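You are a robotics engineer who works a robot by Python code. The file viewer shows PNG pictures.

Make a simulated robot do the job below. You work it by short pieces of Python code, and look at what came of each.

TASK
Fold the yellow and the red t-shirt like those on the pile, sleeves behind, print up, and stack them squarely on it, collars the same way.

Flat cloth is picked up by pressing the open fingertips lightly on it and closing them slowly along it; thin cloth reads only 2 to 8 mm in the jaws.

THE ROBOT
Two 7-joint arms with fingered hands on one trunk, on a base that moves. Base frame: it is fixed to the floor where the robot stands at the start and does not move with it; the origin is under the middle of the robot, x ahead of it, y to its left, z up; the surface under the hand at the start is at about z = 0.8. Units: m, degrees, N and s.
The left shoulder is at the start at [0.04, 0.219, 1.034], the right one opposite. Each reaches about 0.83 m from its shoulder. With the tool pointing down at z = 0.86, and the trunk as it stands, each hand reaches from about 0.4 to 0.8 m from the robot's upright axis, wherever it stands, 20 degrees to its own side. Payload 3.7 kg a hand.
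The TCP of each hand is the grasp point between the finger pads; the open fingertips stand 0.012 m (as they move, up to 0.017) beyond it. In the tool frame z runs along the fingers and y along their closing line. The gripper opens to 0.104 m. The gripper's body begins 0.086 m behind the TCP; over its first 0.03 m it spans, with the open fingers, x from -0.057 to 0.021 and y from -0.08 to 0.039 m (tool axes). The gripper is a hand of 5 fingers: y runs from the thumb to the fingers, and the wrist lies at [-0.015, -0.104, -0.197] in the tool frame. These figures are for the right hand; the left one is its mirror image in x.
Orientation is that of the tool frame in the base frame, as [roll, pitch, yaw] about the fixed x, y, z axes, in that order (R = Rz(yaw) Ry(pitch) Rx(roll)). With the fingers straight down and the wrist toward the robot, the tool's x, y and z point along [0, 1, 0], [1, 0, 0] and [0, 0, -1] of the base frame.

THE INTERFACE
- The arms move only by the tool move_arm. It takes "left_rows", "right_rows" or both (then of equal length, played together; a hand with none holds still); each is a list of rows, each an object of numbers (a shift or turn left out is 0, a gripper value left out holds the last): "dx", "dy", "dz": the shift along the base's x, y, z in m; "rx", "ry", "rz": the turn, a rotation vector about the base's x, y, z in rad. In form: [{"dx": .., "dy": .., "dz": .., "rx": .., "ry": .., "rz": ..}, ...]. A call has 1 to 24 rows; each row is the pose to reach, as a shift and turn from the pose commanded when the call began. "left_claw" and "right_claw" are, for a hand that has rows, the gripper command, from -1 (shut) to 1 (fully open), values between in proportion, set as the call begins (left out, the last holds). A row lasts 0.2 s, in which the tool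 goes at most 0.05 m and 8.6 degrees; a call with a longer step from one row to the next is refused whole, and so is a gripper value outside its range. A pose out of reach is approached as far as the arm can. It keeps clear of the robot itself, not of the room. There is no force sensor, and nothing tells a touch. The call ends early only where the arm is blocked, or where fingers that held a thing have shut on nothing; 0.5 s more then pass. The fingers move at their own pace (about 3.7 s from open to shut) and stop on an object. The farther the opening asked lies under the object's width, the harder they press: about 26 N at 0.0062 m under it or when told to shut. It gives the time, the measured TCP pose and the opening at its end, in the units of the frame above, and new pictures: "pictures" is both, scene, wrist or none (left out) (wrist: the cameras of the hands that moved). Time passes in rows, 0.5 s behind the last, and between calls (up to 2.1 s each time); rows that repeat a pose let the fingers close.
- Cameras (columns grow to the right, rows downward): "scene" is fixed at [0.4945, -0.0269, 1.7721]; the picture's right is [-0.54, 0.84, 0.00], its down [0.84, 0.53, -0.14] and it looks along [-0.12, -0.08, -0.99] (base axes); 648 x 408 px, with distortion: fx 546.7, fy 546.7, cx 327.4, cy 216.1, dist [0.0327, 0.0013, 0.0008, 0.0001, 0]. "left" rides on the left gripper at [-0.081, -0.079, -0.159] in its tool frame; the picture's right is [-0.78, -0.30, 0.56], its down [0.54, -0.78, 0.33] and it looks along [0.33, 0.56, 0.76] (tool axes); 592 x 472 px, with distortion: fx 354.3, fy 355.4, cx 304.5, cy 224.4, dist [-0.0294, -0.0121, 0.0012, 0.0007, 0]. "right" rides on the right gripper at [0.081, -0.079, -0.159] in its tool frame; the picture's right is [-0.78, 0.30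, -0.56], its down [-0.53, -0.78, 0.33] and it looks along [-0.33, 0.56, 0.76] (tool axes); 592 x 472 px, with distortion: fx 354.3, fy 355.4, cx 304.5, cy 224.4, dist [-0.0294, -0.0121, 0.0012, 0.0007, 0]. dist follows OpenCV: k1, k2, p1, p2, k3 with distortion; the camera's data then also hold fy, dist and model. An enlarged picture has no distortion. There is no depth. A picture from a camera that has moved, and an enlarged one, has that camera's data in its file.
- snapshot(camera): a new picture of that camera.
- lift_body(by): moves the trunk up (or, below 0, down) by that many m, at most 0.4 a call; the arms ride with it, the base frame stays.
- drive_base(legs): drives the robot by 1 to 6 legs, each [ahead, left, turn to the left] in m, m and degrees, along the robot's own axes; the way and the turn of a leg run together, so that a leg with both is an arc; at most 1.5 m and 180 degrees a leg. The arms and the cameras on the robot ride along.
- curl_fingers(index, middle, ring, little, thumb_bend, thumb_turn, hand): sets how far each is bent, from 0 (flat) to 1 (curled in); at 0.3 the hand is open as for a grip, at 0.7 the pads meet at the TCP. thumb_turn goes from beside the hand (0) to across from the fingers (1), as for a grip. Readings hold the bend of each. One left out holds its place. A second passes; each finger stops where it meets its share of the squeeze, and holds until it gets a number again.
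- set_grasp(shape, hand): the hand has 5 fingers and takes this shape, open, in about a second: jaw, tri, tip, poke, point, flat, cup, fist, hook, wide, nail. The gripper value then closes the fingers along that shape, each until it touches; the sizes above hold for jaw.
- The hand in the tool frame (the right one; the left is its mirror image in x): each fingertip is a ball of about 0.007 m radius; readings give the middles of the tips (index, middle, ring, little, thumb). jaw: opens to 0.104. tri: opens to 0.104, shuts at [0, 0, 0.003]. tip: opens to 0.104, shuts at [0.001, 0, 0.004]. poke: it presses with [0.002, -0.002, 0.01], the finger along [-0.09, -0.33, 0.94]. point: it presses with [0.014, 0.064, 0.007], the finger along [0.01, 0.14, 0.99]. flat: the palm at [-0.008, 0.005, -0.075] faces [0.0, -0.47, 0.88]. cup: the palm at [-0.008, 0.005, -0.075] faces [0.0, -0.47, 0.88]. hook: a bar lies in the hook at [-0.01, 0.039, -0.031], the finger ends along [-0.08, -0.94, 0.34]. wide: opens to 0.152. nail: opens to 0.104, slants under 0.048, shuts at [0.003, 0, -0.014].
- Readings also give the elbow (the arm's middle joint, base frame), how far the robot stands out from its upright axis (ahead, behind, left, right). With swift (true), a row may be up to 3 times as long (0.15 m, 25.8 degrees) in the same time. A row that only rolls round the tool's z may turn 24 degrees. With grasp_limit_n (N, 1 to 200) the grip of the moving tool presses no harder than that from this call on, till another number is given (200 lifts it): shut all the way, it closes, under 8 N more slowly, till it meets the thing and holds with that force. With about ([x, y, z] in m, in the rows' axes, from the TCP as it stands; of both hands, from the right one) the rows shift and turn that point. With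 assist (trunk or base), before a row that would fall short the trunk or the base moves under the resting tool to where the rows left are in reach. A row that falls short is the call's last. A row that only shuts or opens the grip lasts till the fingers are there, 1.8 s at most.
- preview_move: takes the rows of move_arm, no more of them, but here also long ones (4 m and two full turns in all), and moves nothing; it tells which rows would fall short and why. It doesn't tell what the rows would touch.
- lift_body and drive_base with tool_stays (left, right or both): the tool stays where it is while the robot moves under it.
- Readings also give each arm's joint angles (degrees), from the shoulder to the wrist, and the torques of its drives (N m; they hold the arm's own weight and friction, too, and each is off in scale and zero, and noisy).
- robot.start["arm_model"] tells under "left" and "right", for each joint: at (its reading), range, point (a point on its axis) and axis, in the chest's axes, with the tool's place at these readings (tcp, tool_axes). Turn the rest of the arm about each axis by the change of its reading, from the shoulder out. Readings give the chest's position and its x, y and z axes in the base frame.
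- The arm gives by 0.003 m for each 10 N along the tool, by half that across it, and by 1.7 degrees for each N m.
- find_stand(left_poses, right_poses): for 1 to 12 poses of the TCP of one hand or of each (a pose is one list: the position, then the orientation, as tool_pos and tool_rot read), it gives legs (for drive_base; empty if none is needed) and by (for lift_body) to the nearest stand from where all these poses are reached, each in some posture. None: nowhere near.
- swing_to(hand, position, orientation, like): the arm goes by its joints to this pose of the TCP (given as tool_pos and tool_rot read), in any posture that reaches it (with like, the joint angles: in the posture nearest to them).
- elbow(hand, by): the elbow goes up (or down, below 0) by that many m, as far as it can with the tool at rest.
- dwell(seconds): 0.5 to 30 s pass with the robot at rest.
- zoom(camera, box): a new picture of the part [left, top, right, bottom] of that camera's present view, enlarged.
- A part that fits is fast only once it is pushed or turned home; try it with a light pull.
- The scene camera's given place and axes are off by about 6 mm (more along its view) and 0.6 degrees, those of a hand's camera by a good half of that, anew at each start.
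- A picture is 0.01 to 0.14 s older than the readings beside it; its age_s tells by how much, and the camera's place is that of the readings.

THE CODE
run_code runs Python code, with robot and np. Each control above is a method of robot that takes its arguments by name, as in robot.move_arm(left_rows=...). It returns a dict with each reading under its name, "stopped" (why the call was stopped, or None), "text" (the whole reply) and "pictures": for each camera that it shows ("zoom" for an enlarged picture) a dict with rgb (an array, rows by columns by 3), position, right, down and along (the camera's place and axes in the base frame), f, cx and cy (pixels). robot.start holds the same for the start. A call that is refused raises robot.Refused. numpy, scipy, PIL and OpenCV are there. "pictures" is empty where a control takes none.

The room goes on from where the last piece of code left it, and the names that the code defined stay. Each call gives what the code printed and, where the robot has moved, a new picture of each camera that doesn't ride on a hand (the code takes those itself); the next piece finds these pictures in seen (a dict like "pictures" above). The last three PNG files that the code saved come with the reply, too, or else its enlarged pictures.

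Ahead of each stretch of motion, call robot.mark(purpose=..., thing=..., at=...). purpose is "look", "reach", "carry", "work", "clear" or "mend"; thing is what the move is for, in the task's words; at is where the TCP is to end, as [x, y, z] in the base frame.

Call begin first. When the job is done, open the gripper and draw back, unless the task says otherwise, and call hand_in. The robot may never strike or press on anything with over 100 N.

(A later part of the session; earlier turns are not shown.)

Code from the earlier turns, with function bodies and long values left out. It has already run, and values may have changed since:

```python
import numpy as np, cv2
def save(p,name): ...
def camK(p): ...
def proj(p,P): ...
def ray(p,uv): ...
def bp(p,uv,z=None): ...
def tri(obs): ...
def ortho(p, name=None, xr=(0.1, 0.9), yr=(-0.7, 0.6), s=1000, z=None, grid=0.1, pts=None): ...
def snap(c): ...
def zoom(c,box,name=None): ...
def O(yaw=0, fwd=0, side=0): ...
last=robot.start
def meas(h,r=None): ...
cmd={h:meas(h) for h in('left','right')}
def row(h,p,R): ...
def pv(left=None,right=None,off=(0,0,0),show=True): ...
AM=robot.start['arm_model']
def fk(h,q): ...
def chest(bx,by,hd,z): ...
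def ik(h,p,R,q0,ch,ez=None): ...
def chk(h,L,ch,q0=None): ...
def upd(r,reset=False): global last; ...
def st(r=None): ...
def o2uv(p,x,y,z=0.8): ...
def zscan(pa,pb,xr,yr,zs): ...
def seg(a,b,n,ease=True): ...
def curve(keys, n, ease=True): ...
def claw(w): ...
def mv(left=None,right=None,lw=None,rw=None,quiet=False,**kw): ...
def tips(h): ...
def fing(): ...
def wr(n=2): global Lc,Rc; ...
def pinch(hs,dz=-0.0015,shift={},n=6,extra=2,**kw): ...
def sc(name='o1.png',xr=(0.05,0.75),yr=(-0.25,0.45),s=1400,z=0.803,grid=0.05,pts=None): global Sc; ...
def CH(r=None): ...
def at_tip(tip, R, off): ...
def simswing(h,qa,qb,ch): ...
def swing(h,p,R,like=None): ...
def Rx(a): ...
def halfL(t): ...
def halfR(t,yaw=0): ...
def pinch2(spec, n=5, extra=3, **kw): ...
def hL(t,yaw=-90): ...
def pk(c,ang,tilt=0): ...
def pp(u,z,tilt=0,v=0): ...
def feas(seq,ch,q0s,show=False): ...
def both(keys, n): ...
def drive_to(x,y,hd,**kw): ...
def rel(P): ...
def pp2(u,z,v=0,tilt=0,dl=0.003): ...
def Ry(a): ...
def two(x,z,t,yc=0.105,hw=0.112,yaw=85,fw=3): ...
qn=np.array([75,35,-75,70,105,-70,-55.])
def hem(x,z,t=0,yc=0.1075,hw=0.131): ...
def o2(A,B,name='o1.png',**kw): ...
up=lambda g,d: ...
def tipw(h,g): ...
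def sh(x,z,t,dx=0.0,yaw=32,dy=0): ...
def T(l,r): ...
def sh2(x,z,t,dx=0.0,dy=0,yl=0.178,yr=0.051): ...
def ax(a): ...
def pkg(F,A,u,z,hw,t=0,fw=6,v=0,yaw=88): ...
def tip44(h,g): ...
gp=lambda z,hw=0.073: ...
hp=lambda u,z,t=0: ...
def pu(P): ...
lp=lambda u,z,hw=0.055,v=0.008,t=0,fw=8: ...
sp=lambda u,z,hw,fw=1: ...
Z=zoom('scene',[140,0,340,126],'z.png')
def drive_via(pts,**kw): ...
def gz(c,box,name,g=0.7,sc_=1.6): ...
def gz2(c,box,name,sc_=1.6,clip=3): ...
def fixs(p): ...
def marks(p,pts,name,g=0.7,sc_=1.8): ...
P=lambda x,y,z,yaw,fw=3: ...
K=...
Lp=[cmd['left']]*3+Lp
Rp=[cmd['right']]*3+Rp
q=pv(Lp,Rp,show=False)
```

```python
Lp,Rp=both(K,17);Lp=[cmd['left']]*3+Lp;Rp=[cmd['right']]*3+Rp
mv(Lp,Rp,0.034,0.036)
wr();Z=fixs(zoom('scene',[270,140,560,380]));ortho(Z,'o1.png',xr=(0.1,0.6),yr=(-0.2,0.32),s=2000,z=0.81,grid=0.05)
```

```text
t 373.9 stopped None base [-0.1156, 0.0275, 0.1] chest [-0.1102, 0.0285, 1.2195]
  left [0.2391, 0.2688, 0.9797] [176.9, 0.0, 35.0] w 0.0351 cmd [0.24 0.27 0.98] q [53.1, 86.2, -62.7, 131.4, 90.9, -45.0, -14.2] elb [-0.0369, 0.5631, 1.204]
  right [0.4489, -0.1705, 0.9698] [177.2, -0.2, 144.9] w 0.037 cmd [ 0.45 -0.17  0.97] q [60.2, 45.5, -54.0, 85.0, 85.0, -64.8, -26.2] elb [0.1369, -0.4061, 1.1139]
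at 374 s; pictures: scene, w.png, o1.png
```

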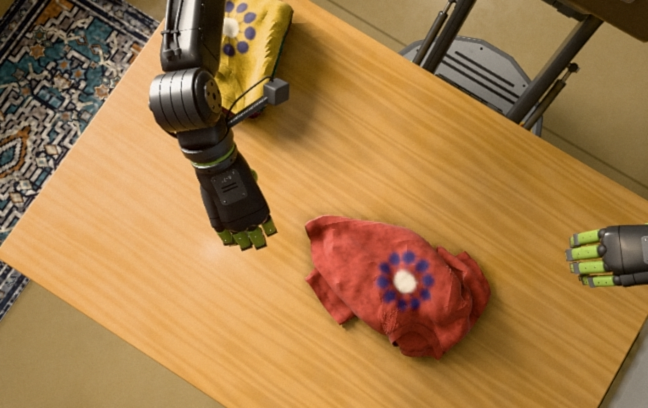

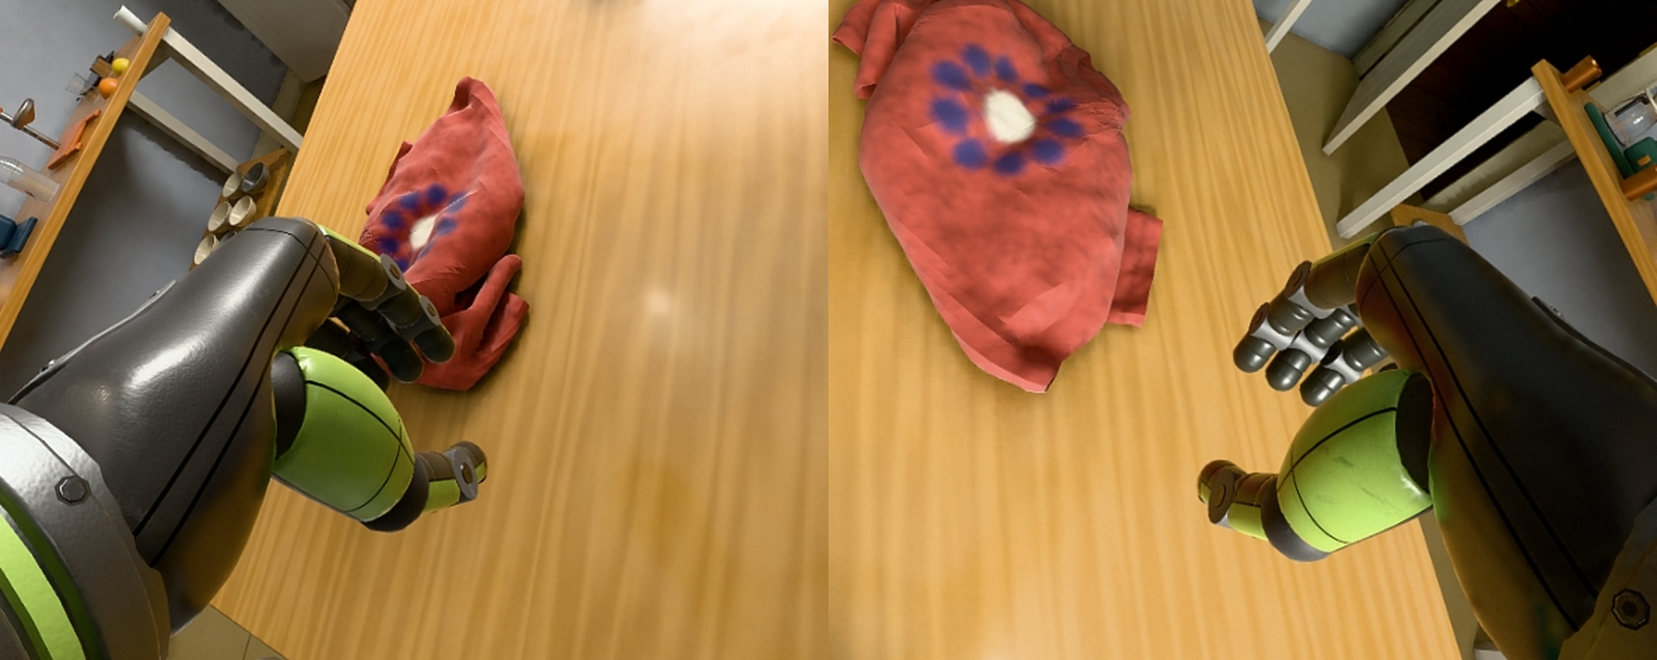

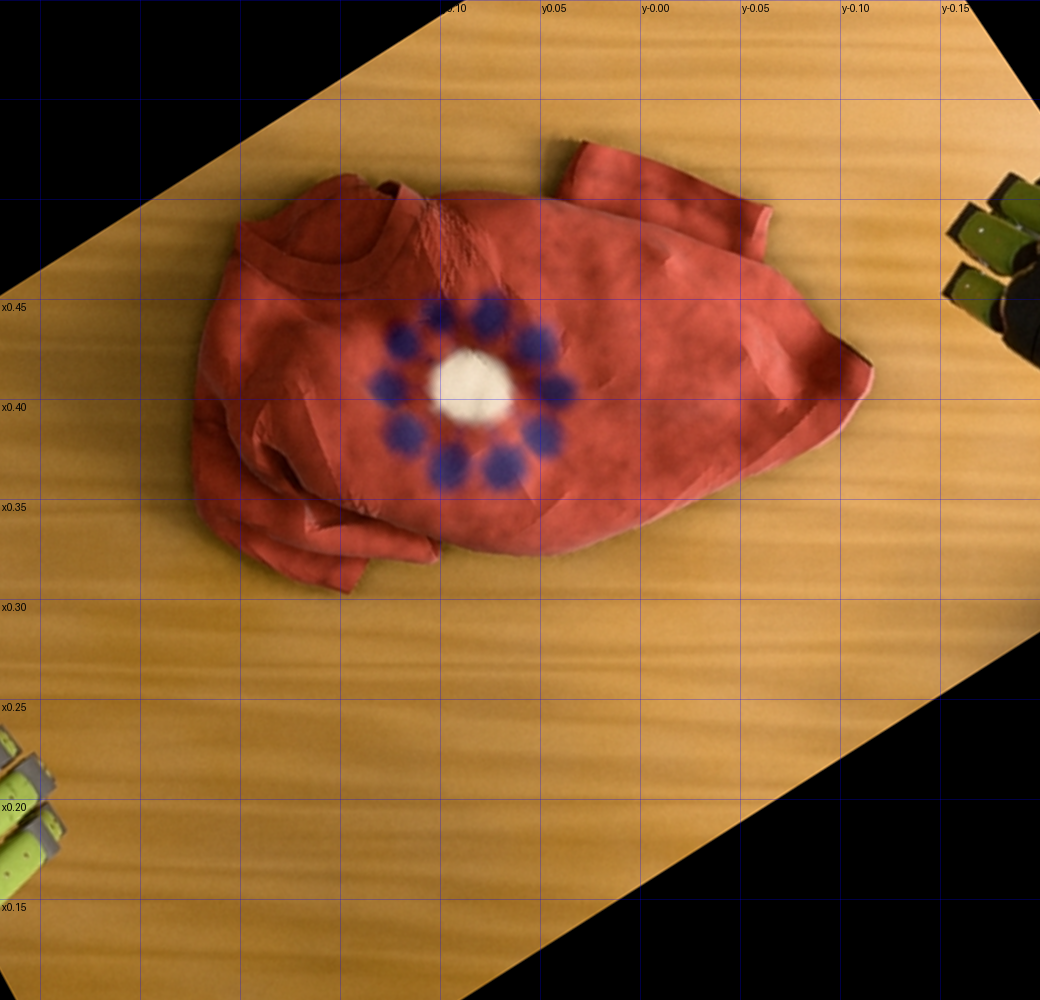

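```python
z1=gz2('right',[150,120,290,270],'z1.png',clip=2.5)
z2=gz2('scene',[290,255,400,345],'z2.png',clip=2.5)
z3=gz2('left',[270,150,430,300],'z3.png',clip=2.5)
```

```text
at 374 s; pictures: z1.png, z2.png, z3.png
```

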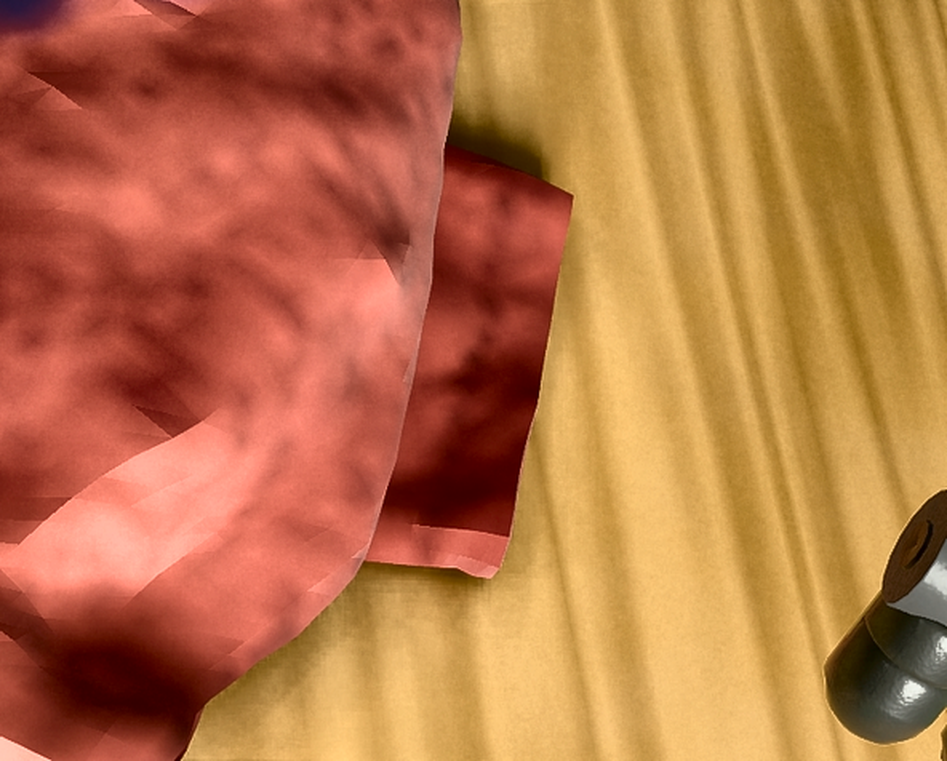

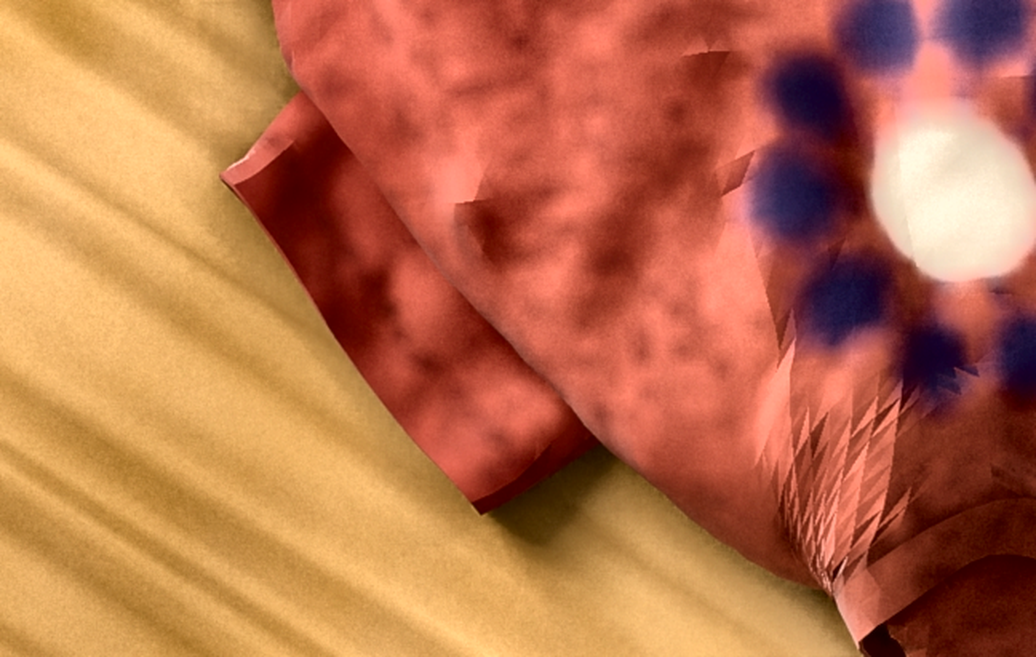

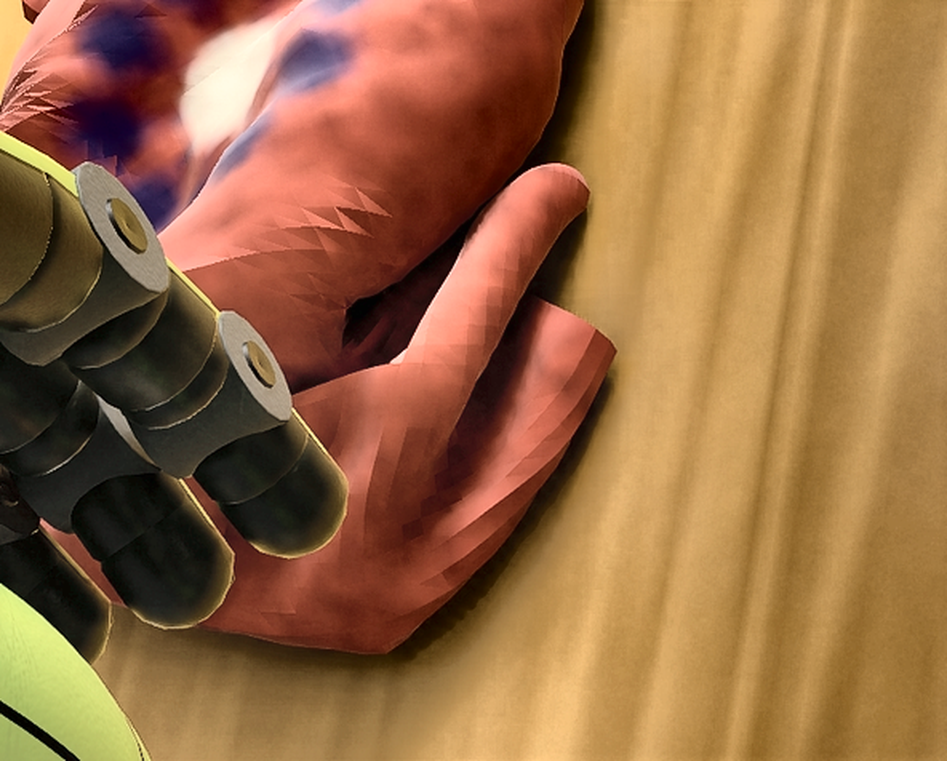

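```python
print(AM['left']['range'])
print('R top corner',tri([(z1,np.array((573,195))/1.6),(fixs(z2),np.array((481,514))/1.6)]),'R low',tri([(z1,np.array((497,576))/1.6),(fixs(z2),np.array((221,177))/1.6)]))
print('L corner',bp(z3,np.array([(616,350),(590,195)])/1.6,0.808))
GLr=P(0.312,0.155,0.809,-114,0);GRr=P(0.512,0.012,0.809,-20,0)
def cf(x,z,hw=0.235,yaw=80,t=0,yc=0.07,fw=0): return two(x,z,t,yc,hw,yaw,fw)
seq=[{'left':up(GLr,0.06),'right':up(GRr,0.06)},{'left':GLr,'right':GRr},{'left':P(0.36,0.19,0.95,-105,0),'right':P(0.50,-0.02,0.95,5,0)},{'left':P(0.42,0.25,1.15,-92,5),'right':P(0.47,-0.09,1.15,45,5)},cf(0.46,1.34,fw=10),cf(0.53,1.33,fw=10),cf(0.53,1.26,fw=10),cf(0.42,1.1,t=10),cf(0.33,0.95,t=15)]
q0={h:last[h+'_joint angles'] for h in('left','right')}
print(feas(seq,chest(-0.03,0.07,0,1.22),q0,True))
print(feas([cf(0.33,0.95,t=15),cf(0.17,0.83,t=20),cf(0.15,0.81,t=0)],chest(-0.2,0.07,0,1.22),{'left':qn,'right':qn},True))
```

```text
[[-66.0, 170.0], [-23.0, 147.0], [-147.0, 147.0], [2.0, 144.0], [-164.0, 164.0], [-115.0, 115.0], [-172.0, 172.0]]
R top corner (array([0.5321, 0.0279, 0.7953]), [0.0025, 0.0025]) R low (array([ 0.4976, -0.0684,  0.792 ]), [0.0022, 0.0022])
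L corner [[0.2979 0.1558 0.808 ]
 [0.3112 0.1177 0.808 ]]
left [0.312 0.155 0.869] err 0.000 0.0 [ 56  43 -76 107  95 -67 -60] elb [0.21 0.49 1.09]
left [0.312 0.155 0.809] err 0.000 0.0 [ 50  41 -78 101  92 -62 -66] elb [0.21 0.48 1.06]
left [0.36 0.19 0.95] err 0.000 0.0 [ 64  48 -69 106 103 -72 -54] elb [0.21 0.51 1.13]
left [0.42 0.25 1.15] err 0.000 0.0 [ 84  50 -59  92 118 -88 -45] elb [0.22 0.52 1.21]
left [0.46  0.305 1.34 ] err 0.000 0.0 [ 108   40  -57   58  119 -105  -41] elb [0.24 0.48 1.31]
left [0.53  0.305 1.33 ] err 0.000 0.0 [ 114   24  -62   22  113 -109  -61] elb [0.28 0.4  1.35]
left [0.53  0.305 1.26 ] err 0.000 0.0 [ 102   35  -61   46  115 -100  -55] elb [0.27 0.46 1.28]
left [0.42  0.305 1.1  ] err 0.000 0.0 [ 81  66 -65 106 110 -72 -44] elb [0.15 0.57 1.21]
left [0.33  0.305 0.95 ] err 0.000 0.0 [ 62  83 -79 128  95 -40 -49] elb [0.06 0.6  1.2 ]
right [0.512 0.012 0.869] err 0.000 0.0 [ 55  17 -70  88  19 -91  81] elb [ 0.26 -0.22  1.05]
right [0.512 0.012 0.809] err 0.000 0.0 [ 50  15 -73  81  15 -83  84] elb [ 0.25 -0.21  1.03]
right [ 0.5  -0.02  0.95] err 0.000 0.0 [ 57  29 -61 103  33 -85  55] elb [ 0.25 -0.29  1.07]
right [ 0.47 -0.09  1.15] err 0.000 0.0 [ 69  41 -36 104  77 -90   5] elb [ 0.24 -0.35  1.15]
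right [ 0.46  -0.165  1.34 ] err 0.000 0.0 [ 102   36  -39   58  107 -112  -38] elb [ 0.26 -0.32  1.29]
right [ 0.53  -0.165  1.33 ] err 0.000 0.0 [ 112   23  -47   22   99 -112  -60] elb [ 0.28 -0.26  1.34]
right [ 0.53  -0.165  1.26 ] err 0.000 0.0 [  97   32  -45   46  103 -106  -53] elb [ 0.28 -0.31  1.27]
right [ 0.42  -0.165  1.1  ] err 0.000 0.0 [ 66  61 -44 106 103 -80 -42] elb [ 0.16 -0.42  1.17]
right [ 0.33  -0.165  0.95 ] err 0.000 0.0 [ 43  82 -58 128  94 -43 -49] elb [ 0.06 -0.46  1.18]
(np.float64(0.0), {'left': (6, np.float64(1.06)), 'right': (3, np.float64(1.03))})
left [0.33  0.305 0.95 ] err 0.000 0.0 [ 66  57 -71  90 103 -54 -63] elb [0.01 0.54 1.15]
left [0.17  0.305 0.83 ] err 0.000 0.0 [ 45  75 -82 117  82 -21 -55] elb [-0.09  0.59  1.15]
left [0.15  0.305 0.81 ] err 0.000 0.0 [ 48  69 -81 107  99 -40 -58] elb [-0.06  0.58  1.13]
right [ 0.33  -0.165  0.95 ] err 0.000 0.0 [ 67  57 -71  90 103 -54 -63] elb [ 0.01 -0.4   1.15]
right [ 0.17  -0.165  0.83 ] err 0.000 0.0 [ 45  75 -82 117  82 -21 -55] elb [-0.09 -0.45  1.15]
right [ 0.15  -0.165  0.81 ] err 0.000 0.0 [ 48  69 -81 107  99 -41 -58] elb [-0.06 -0.44  1.13]
(np.float64(0.0), {'left': (27, np.float64(1.13)), 'right': (27, np.float64(1.13))})
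at 374 s; pictures: none, as the robot has not moved
```

```python
robot.mark(purpose='reach',thing='red t-shirt',at=[0.312,0.16,0.81])
drive_to(-0.035,0.07,0)
K=[dict(cmd),{'left':P(0.315,0.22,0.93,-90,2),'right':P(0.51,-0.04,0.93,10,2)},{'left':up(GLr,0.055),'right':up(GRr,0.055)}]
Lp,Rp=both(K,14);q=pv(Lp,Rp,show=False);print(q['text'][:100])
if 'every row' in q['text']: mv(Lp,Rp,0.03,0.028)
wr()
o2((Lc,(0.26,0.38),(0.07,0.23),0.806,list(tipw('left',GLr))),(Rc,(0.46,0.58),(-0.09,0.07),0.804,list(tipw('right',GRr))),'o1.png',s=4800,grid=0.02)
```

```text
t 375.6 stopped None base [-0.0363, 0.0688, -0.1] chest [-0.0275, 0.0718, 1.2195]
  left [0.322, 0.3119, 0.98] [176.9, 0.1, 34.9] w 0.0351 cmd [0.322  0.3119 0.98  ] q [53.2, 86.3, -62.7, 131.4, 91.2, -45.1, -14.3] elb [0.045, 0.605, 1.2041]
  right [0.5306, -0.128, 0.9696] [177.3, -0.2, 144.9] w 0.037 cmd [ 0.5306 -0.128   0.9696] q [60.2, 45.6, -54.0, 85.2, 85.0, -64.8, -26.2] elb [0.2169, -0.3641, 1.1139]
every row is in reach
left fingertips at the last pose, as now bent (base frame): [[0.296, 0.135, 0.
t 379.6 stopped None base [-0.0366, 0.0687, -0.1] chest [-0.0284, 0.0713, 1.2192]
  left [0.3118, 0.1538, 0.8645] [179.8, -0.1, -23.8] w 0.0297 cmd [0.312 0.155 0.864] q [53.9, 43.0, -74.1, 107.8, 93.7, -67.0, -59.2] elb [0.21, 0.4921, 1.08]
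  right [0.5118, 0.0104, 0.8633] [179.8, 0.2, 70.2] w 0.0294 cmd [0.512 0.012 0.864] q [50.4, 15.7, -65.2, 88.9, 14.5, -92.1, 77.6] elb [0.2529, -0.217, 1.028]
at 380 s; pictures: scene, w.png, o1.png
```

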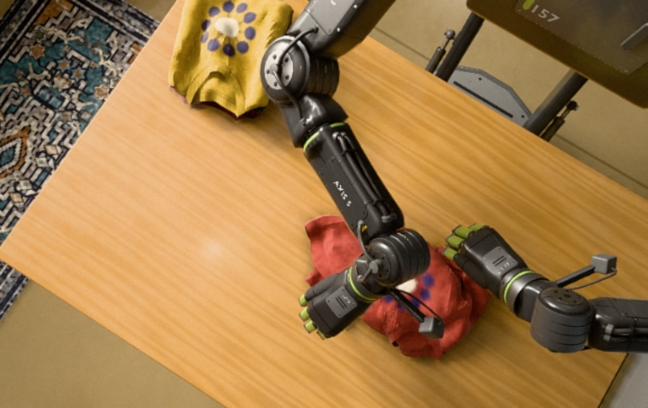

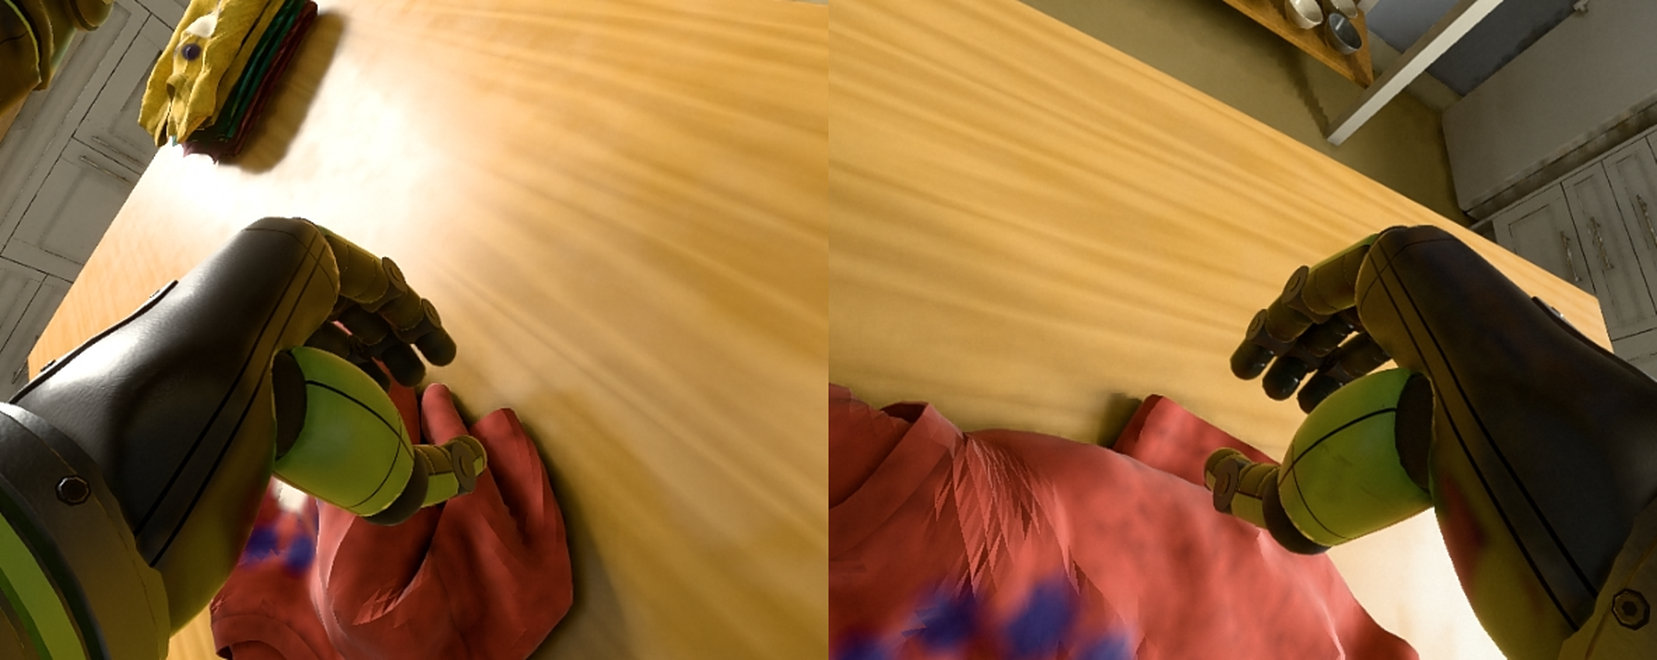

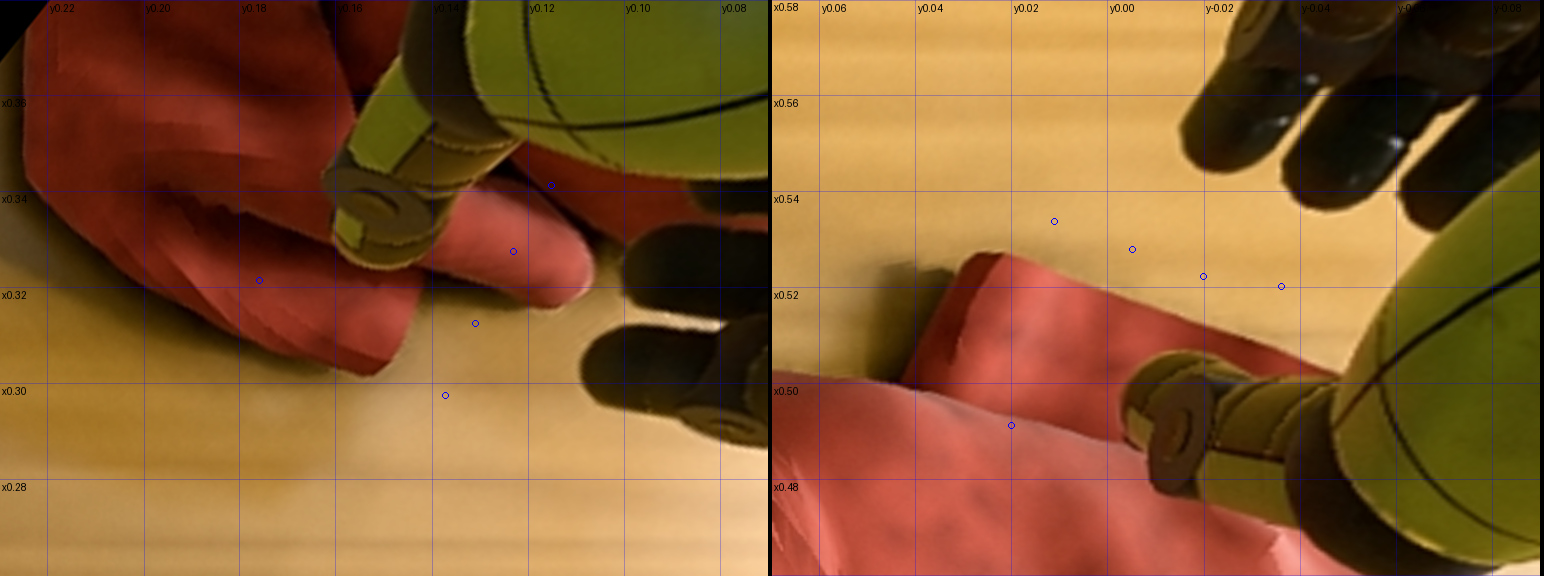

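```python
GLr=P(0.314,0.154,0.8072,-114,0);GRr=(at_tip([0.504,0.013,0.8042],O(-20,0),np.array([0,-0.019,0.003])),O(-20,0));print(GRr[0])
K=[dict(cmd),{'left':up(GLr,0.025),'right':(GRr[0]+[0.003,0,0.025],GRr[1])},{'left':GLr,'right':GRr}]
Lp,Rp=both(K,5);mv(Lp,Rp,0.03,0.023);print(tips('left'));print(tips('right'));wr()
```

```text
[0.52185416 0.00650162 0.8072    ]
t 381.1 stopped None base [-0.0366, 0.0687, -0.1] chest [-0.0293, 0.0712, 1.2199]
  left [0.3136, 0.1526, 0.8083] [179.9, -0.2, -23.9] w 0.03 cmd [0.314  0.154  0.8072] q [48.9, 40.3, -76.0, 100.7, 90.7, -63.3, -65.5] elb [0.2031, 0.48, 1.0569]
  right [0.5216, 0.0057, 0.8086] [179.7, 0.1, 70.3] w 0.0219 cmd [0.5219 0.0065 0.8072] q [47.6, 14.7, -67.6, 80.3, 11.8, -82.6, 78.9] elb [0.2441, -0.211, 1.016]
[[0.2993 0.1348 0.805 ]
 [0.3142 0.1286 0.8062]
 [0.3292 0.1207 0.8074]
 [0.343  0.1128 0.8198]
 [0.3231 0.1735 0.8051]]
[[ 0.5398  0.0052  0.8043]
 [ 0.5358 -0.0113  0.8055]
 [ 0.5302 -0.0266  0.8086]
 [ 0.527  -0.0413  0.8208]
 [ 0.5037  0.0125  0.8046]]
at 381 s; pictures: scene, w.png
```

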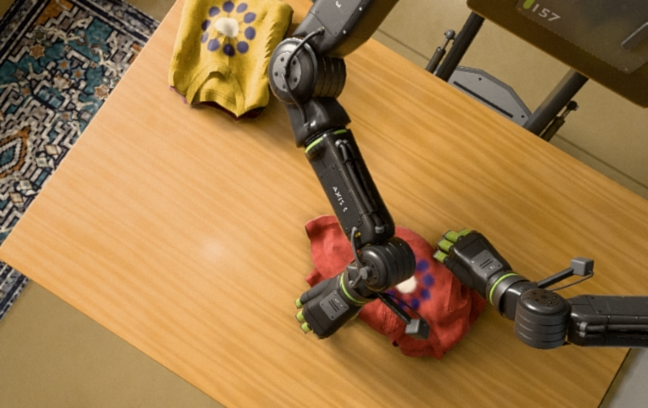

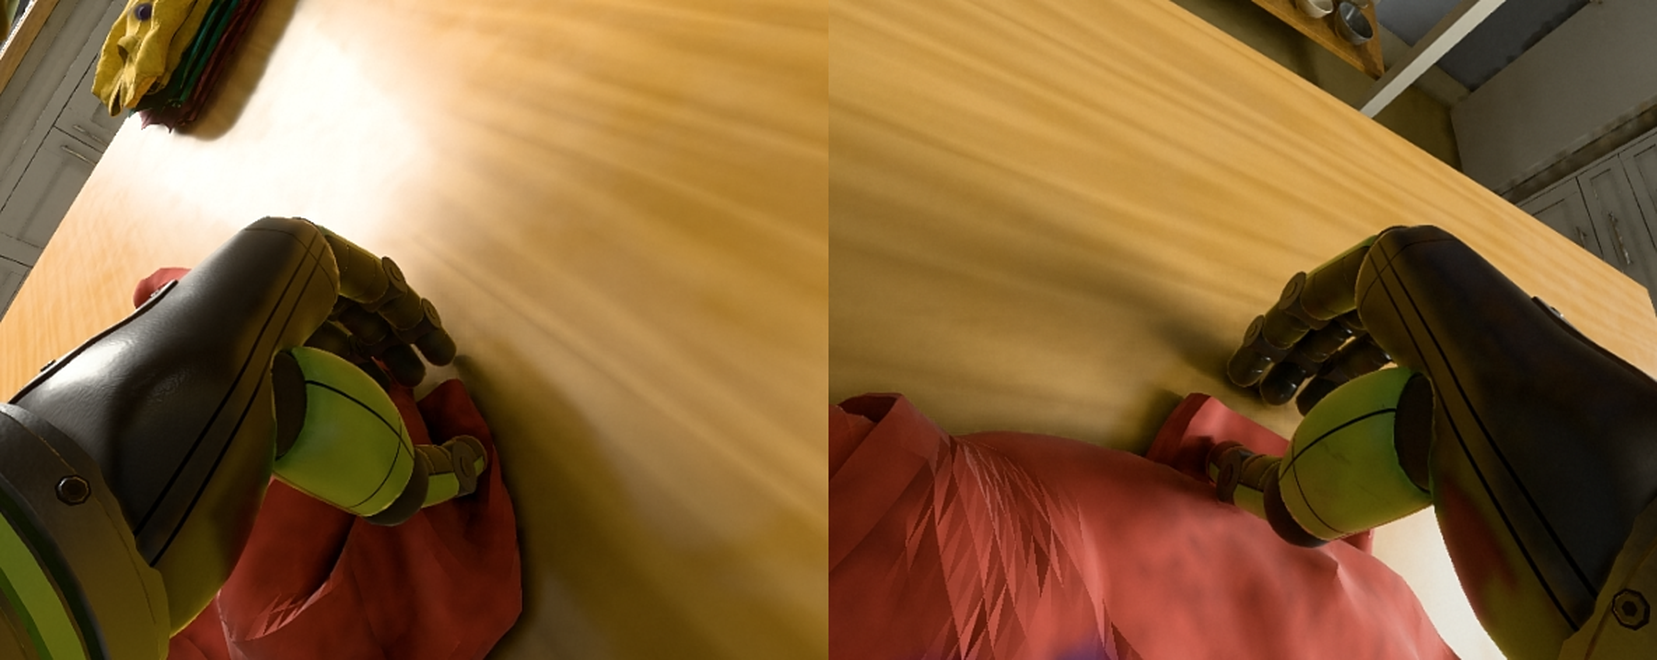

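```python
robot.mark(purpose='work',thing='red t-shirt',at=[0.32,0.18,0.87])
pinch2({'left':(-0.0005,-0.013),'right':(-0.0005,-0.009)},5,3);print(tips('left'));print(tips('right'))
A={'left':P(0.322,0.185,0.865,-110,0),'right':P(0.525,-0.005,0.855,-12,0)}
Lp,Rp=both([dict(cmd),A],4);mv(Lp,Rp);wr()
```

```text
t 383.2 stopped None base [-0.0366, 0.0687, -0.1] chest [-0.0295, 0.0714, 1.2198]
  left [0.3189, 0.1645, 0.808] [179.9, -0.2, -23.9] w 0.0 cmd [0.3193 0.1659 0.8067] q [48.9, 41.4, -75.4, 99.7, 92.1, -63.9, -67.8] elb [0.201, 0.4852, 1.059]
  right [0.5141, 0.0094, 0.8088] [179.7, 0.1, 69.9] w 0.0 cmd [0.5134 0.0096 0.8067] q [47.0, 14.6, -67.7, 81.8, 11.1, -84.0, 79.9] elb [0.2411, -0.2108, 1.0129]
[[0.3121 0.1652 0.803 ]
 [0.3283 0.1553 0.8027]
 [0.3449 0.1532 0.809 ]
 [0.3567 0.1468 0.8201]
 [0.3205 0.1671 0.805 ]]
[[ 0.5184  0.016   0.8055]
 [ 0.5136 -0.0014  0.8036]
 [ 0.5037 -0.0156  0.8098]
 [ 0.5013 -0.0313  0.8211]
 [ 0.5124  0.0087  0.8063]]
t 384.6 stopped None base [-0.0366, 0.0687, -0.1] chest [-0.0286, 0.0715, 1.2198]
  left [0.3215, 0.184, 0.8658] [179.9, -0.2, -19.9] w 0.0 cmd [0.322 0.185 0.865] q [52.1, 47.6, -71.3, 107.9, 94.9, -66.6, -60.7] elb [0.192, 0.511, 1.0862]
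  right [0.5251, -0.007, 0.8552] [179.9, 0.4, 77.8] w 0.0 cmd [ 0.525 -0.005  0.855] q [50.4, 19.7, -65.0, 88.3, 17.6, -83.7, 70.0] elb [0.2491, -0.239, 1.0329]
at 385 s; pictures: scene, w.png
```

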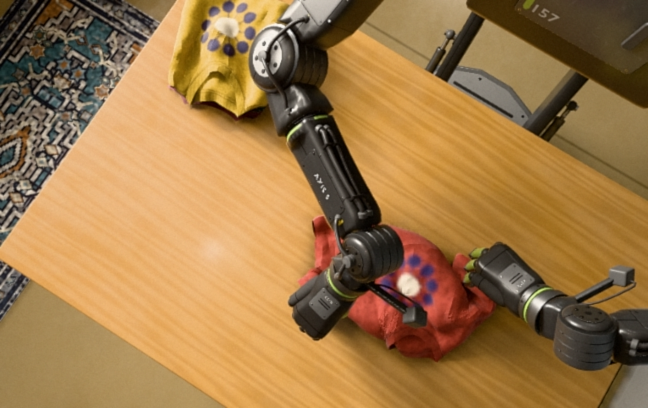

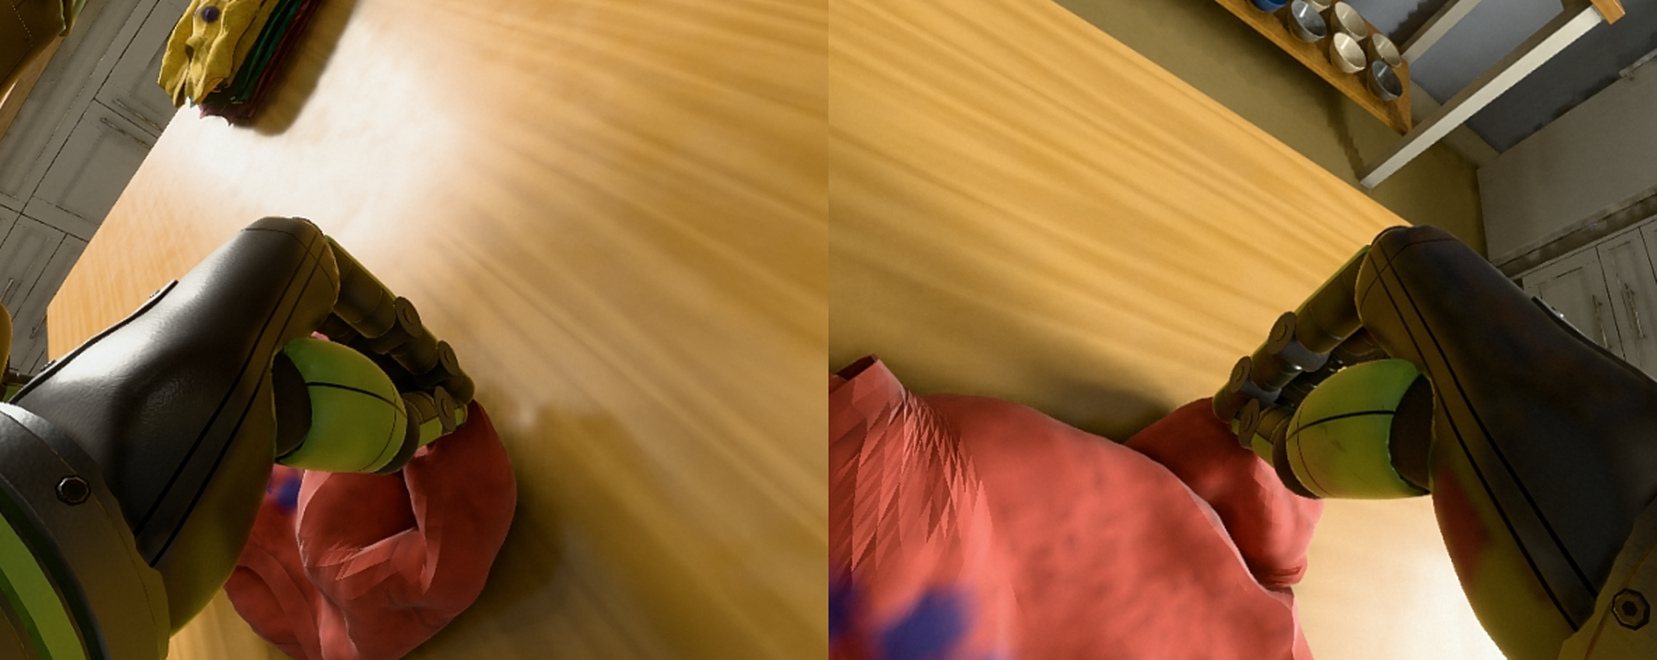

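```python
robot.mark(purpose='work',thing='red t-shirt',at=[0.46,0.27,1.33])
K=[dict(cmd),{'left':P(0.36,0.21,0.97,-100,0),'right':P(0.50,-0.04,0.97,12,2)},{'left':P(0.42,0.25,1.15,-88,8),'right':P(0.47,-0.10,1.15,48,8)},cf(0.46,1.33,0.2,76,fw=20)]
Lp,Rp=both(K,22);q=pv(Lp,Rp,show=False);print(q['text'][:200])
if 'every row' in q['text']: mv(Lp,Rp)
wr()
```

```text
every row is in reach
left fingertips at the last pose, as now bent (base frame): [[0.454, 0.263, 1.327], [0.472, 0.264, 1.328], [0.485, 0.276, 1.33], [0.499, 0.282, 1.342], [0.459, 0.271, 1.326]]
rig
t 390.3 stopped None base [-0.0366, 0.0687, -0.1] chest [-0.0279, 0.0708, 1.2204]
  left [0.4591, 0.2685, 1.3305] [159.9, -0.1, 13.9] w 0.0 cmd [0.46 0.27 1.33] q [99.4, 45.3, -50.1, 72.6, 121.2, -91.1, -32.2] elb [0.2371, 0.505, 1.272]
  right [0.4595, -0.131, 1.3297] [159.8, 0.3, 165.8] w 0.0 cmd [ 0.46 -0.13  1.33] q [92.0, 39.9, -33.4, 72.7, 110.5, -98.9, -28.7] elb [0.258, -0.3439, 1.2461]
at 391 s; pictures: scene, w.png
```

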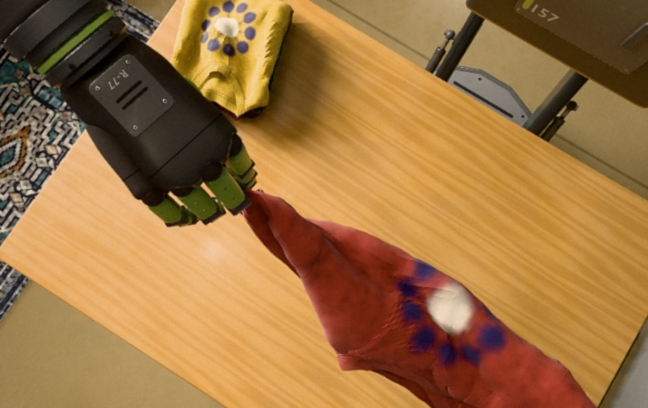

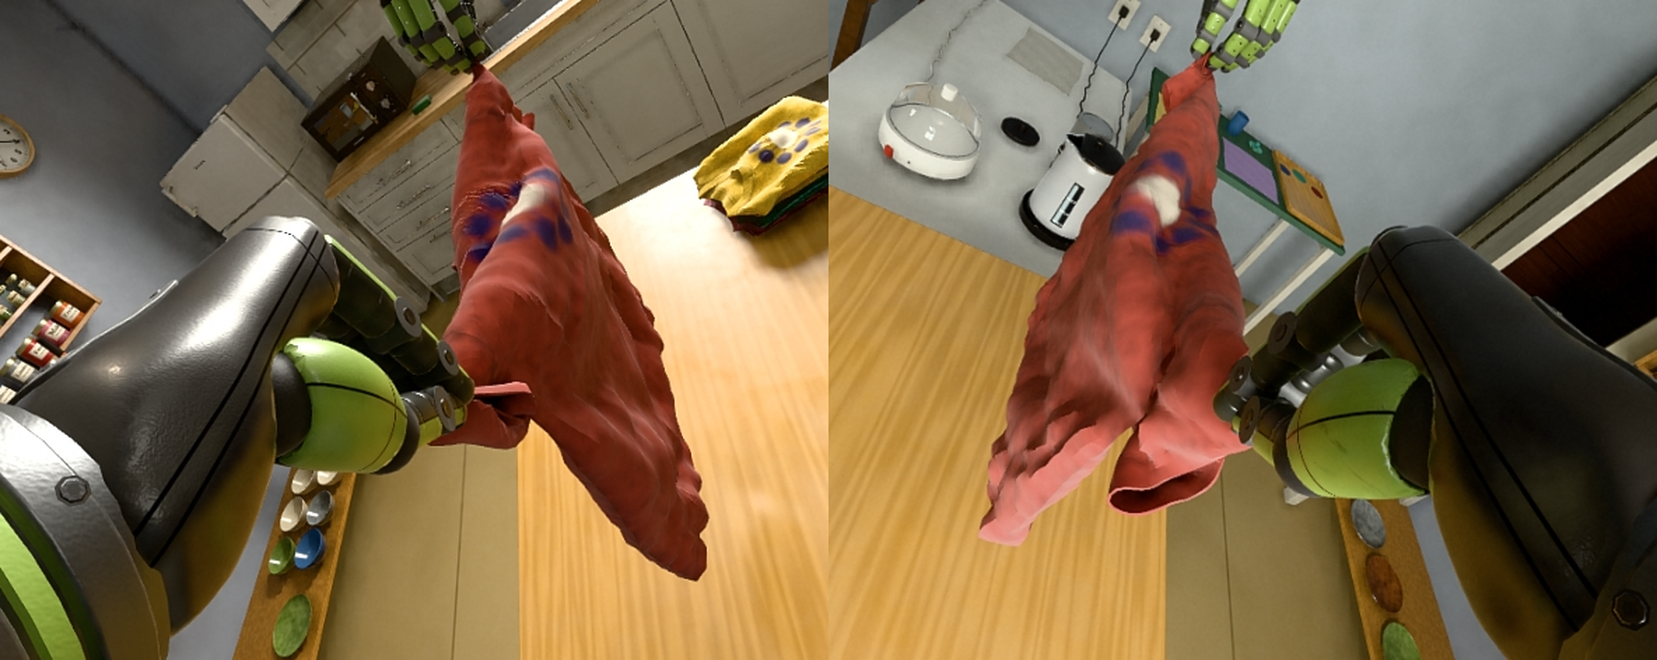

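```python
Sc=fixs(snap('scene'))
z1=gz2('left',[280,20,560,430],'z1.png',clip=1.5,sc_=2);z2=gz2('right',[80,20,360,410],'z2.png',clip=1.5,sc_=2);z3=gz2('scene',[230,170,640,408],'z3.png',clip=1.5)
print('flower',tri([(Lc,np.array((530,203))/1.4),(Rc,(np.array((1155,198))-[829,0])/1.4),(Sc,(451,308))]))
for z in(1.0,0.95,0.9): print(z,bp(Lc,np.array([(697,578)])/1.4,z),bp(Rc,(np.array([(1000,543)])-[829,0])/1.4,z))
for z in(1.33,1.28,1.23): print(z,bp(Sc,[(340,368),(375,372)],z))
```

```text
flower (array([0.4457, 0.0792, 1.2702]), [0.0037, 0.0031, 0.0037])
1.0 [[0.4592 0.2427 1.    ]] [[ 0.4652 -0.0752  1.    ]]
0.95 [[0.4712 0.2282 0.95  ]] [[ 0.478  -0.0575  0.95  ]]
0.9 [[0.4833 0.2137 0.9   ]] [[ 0.4909 -0.0399  0.9   ]]
1.33 [[0.5394 0.0211 1.33  ]
 [0.5272 0.0458 1.33  ]]
1.28 [[0.5442 0.0255 1.28  ]
 [0.5307 0.053  1.28  ]]
1.23 [[0.5491 0.0299 1.23  ]
 [0.5342 0.0602 1.23  ]]
at 391 s; pictures: z1.png, z2.png, z3.png
```

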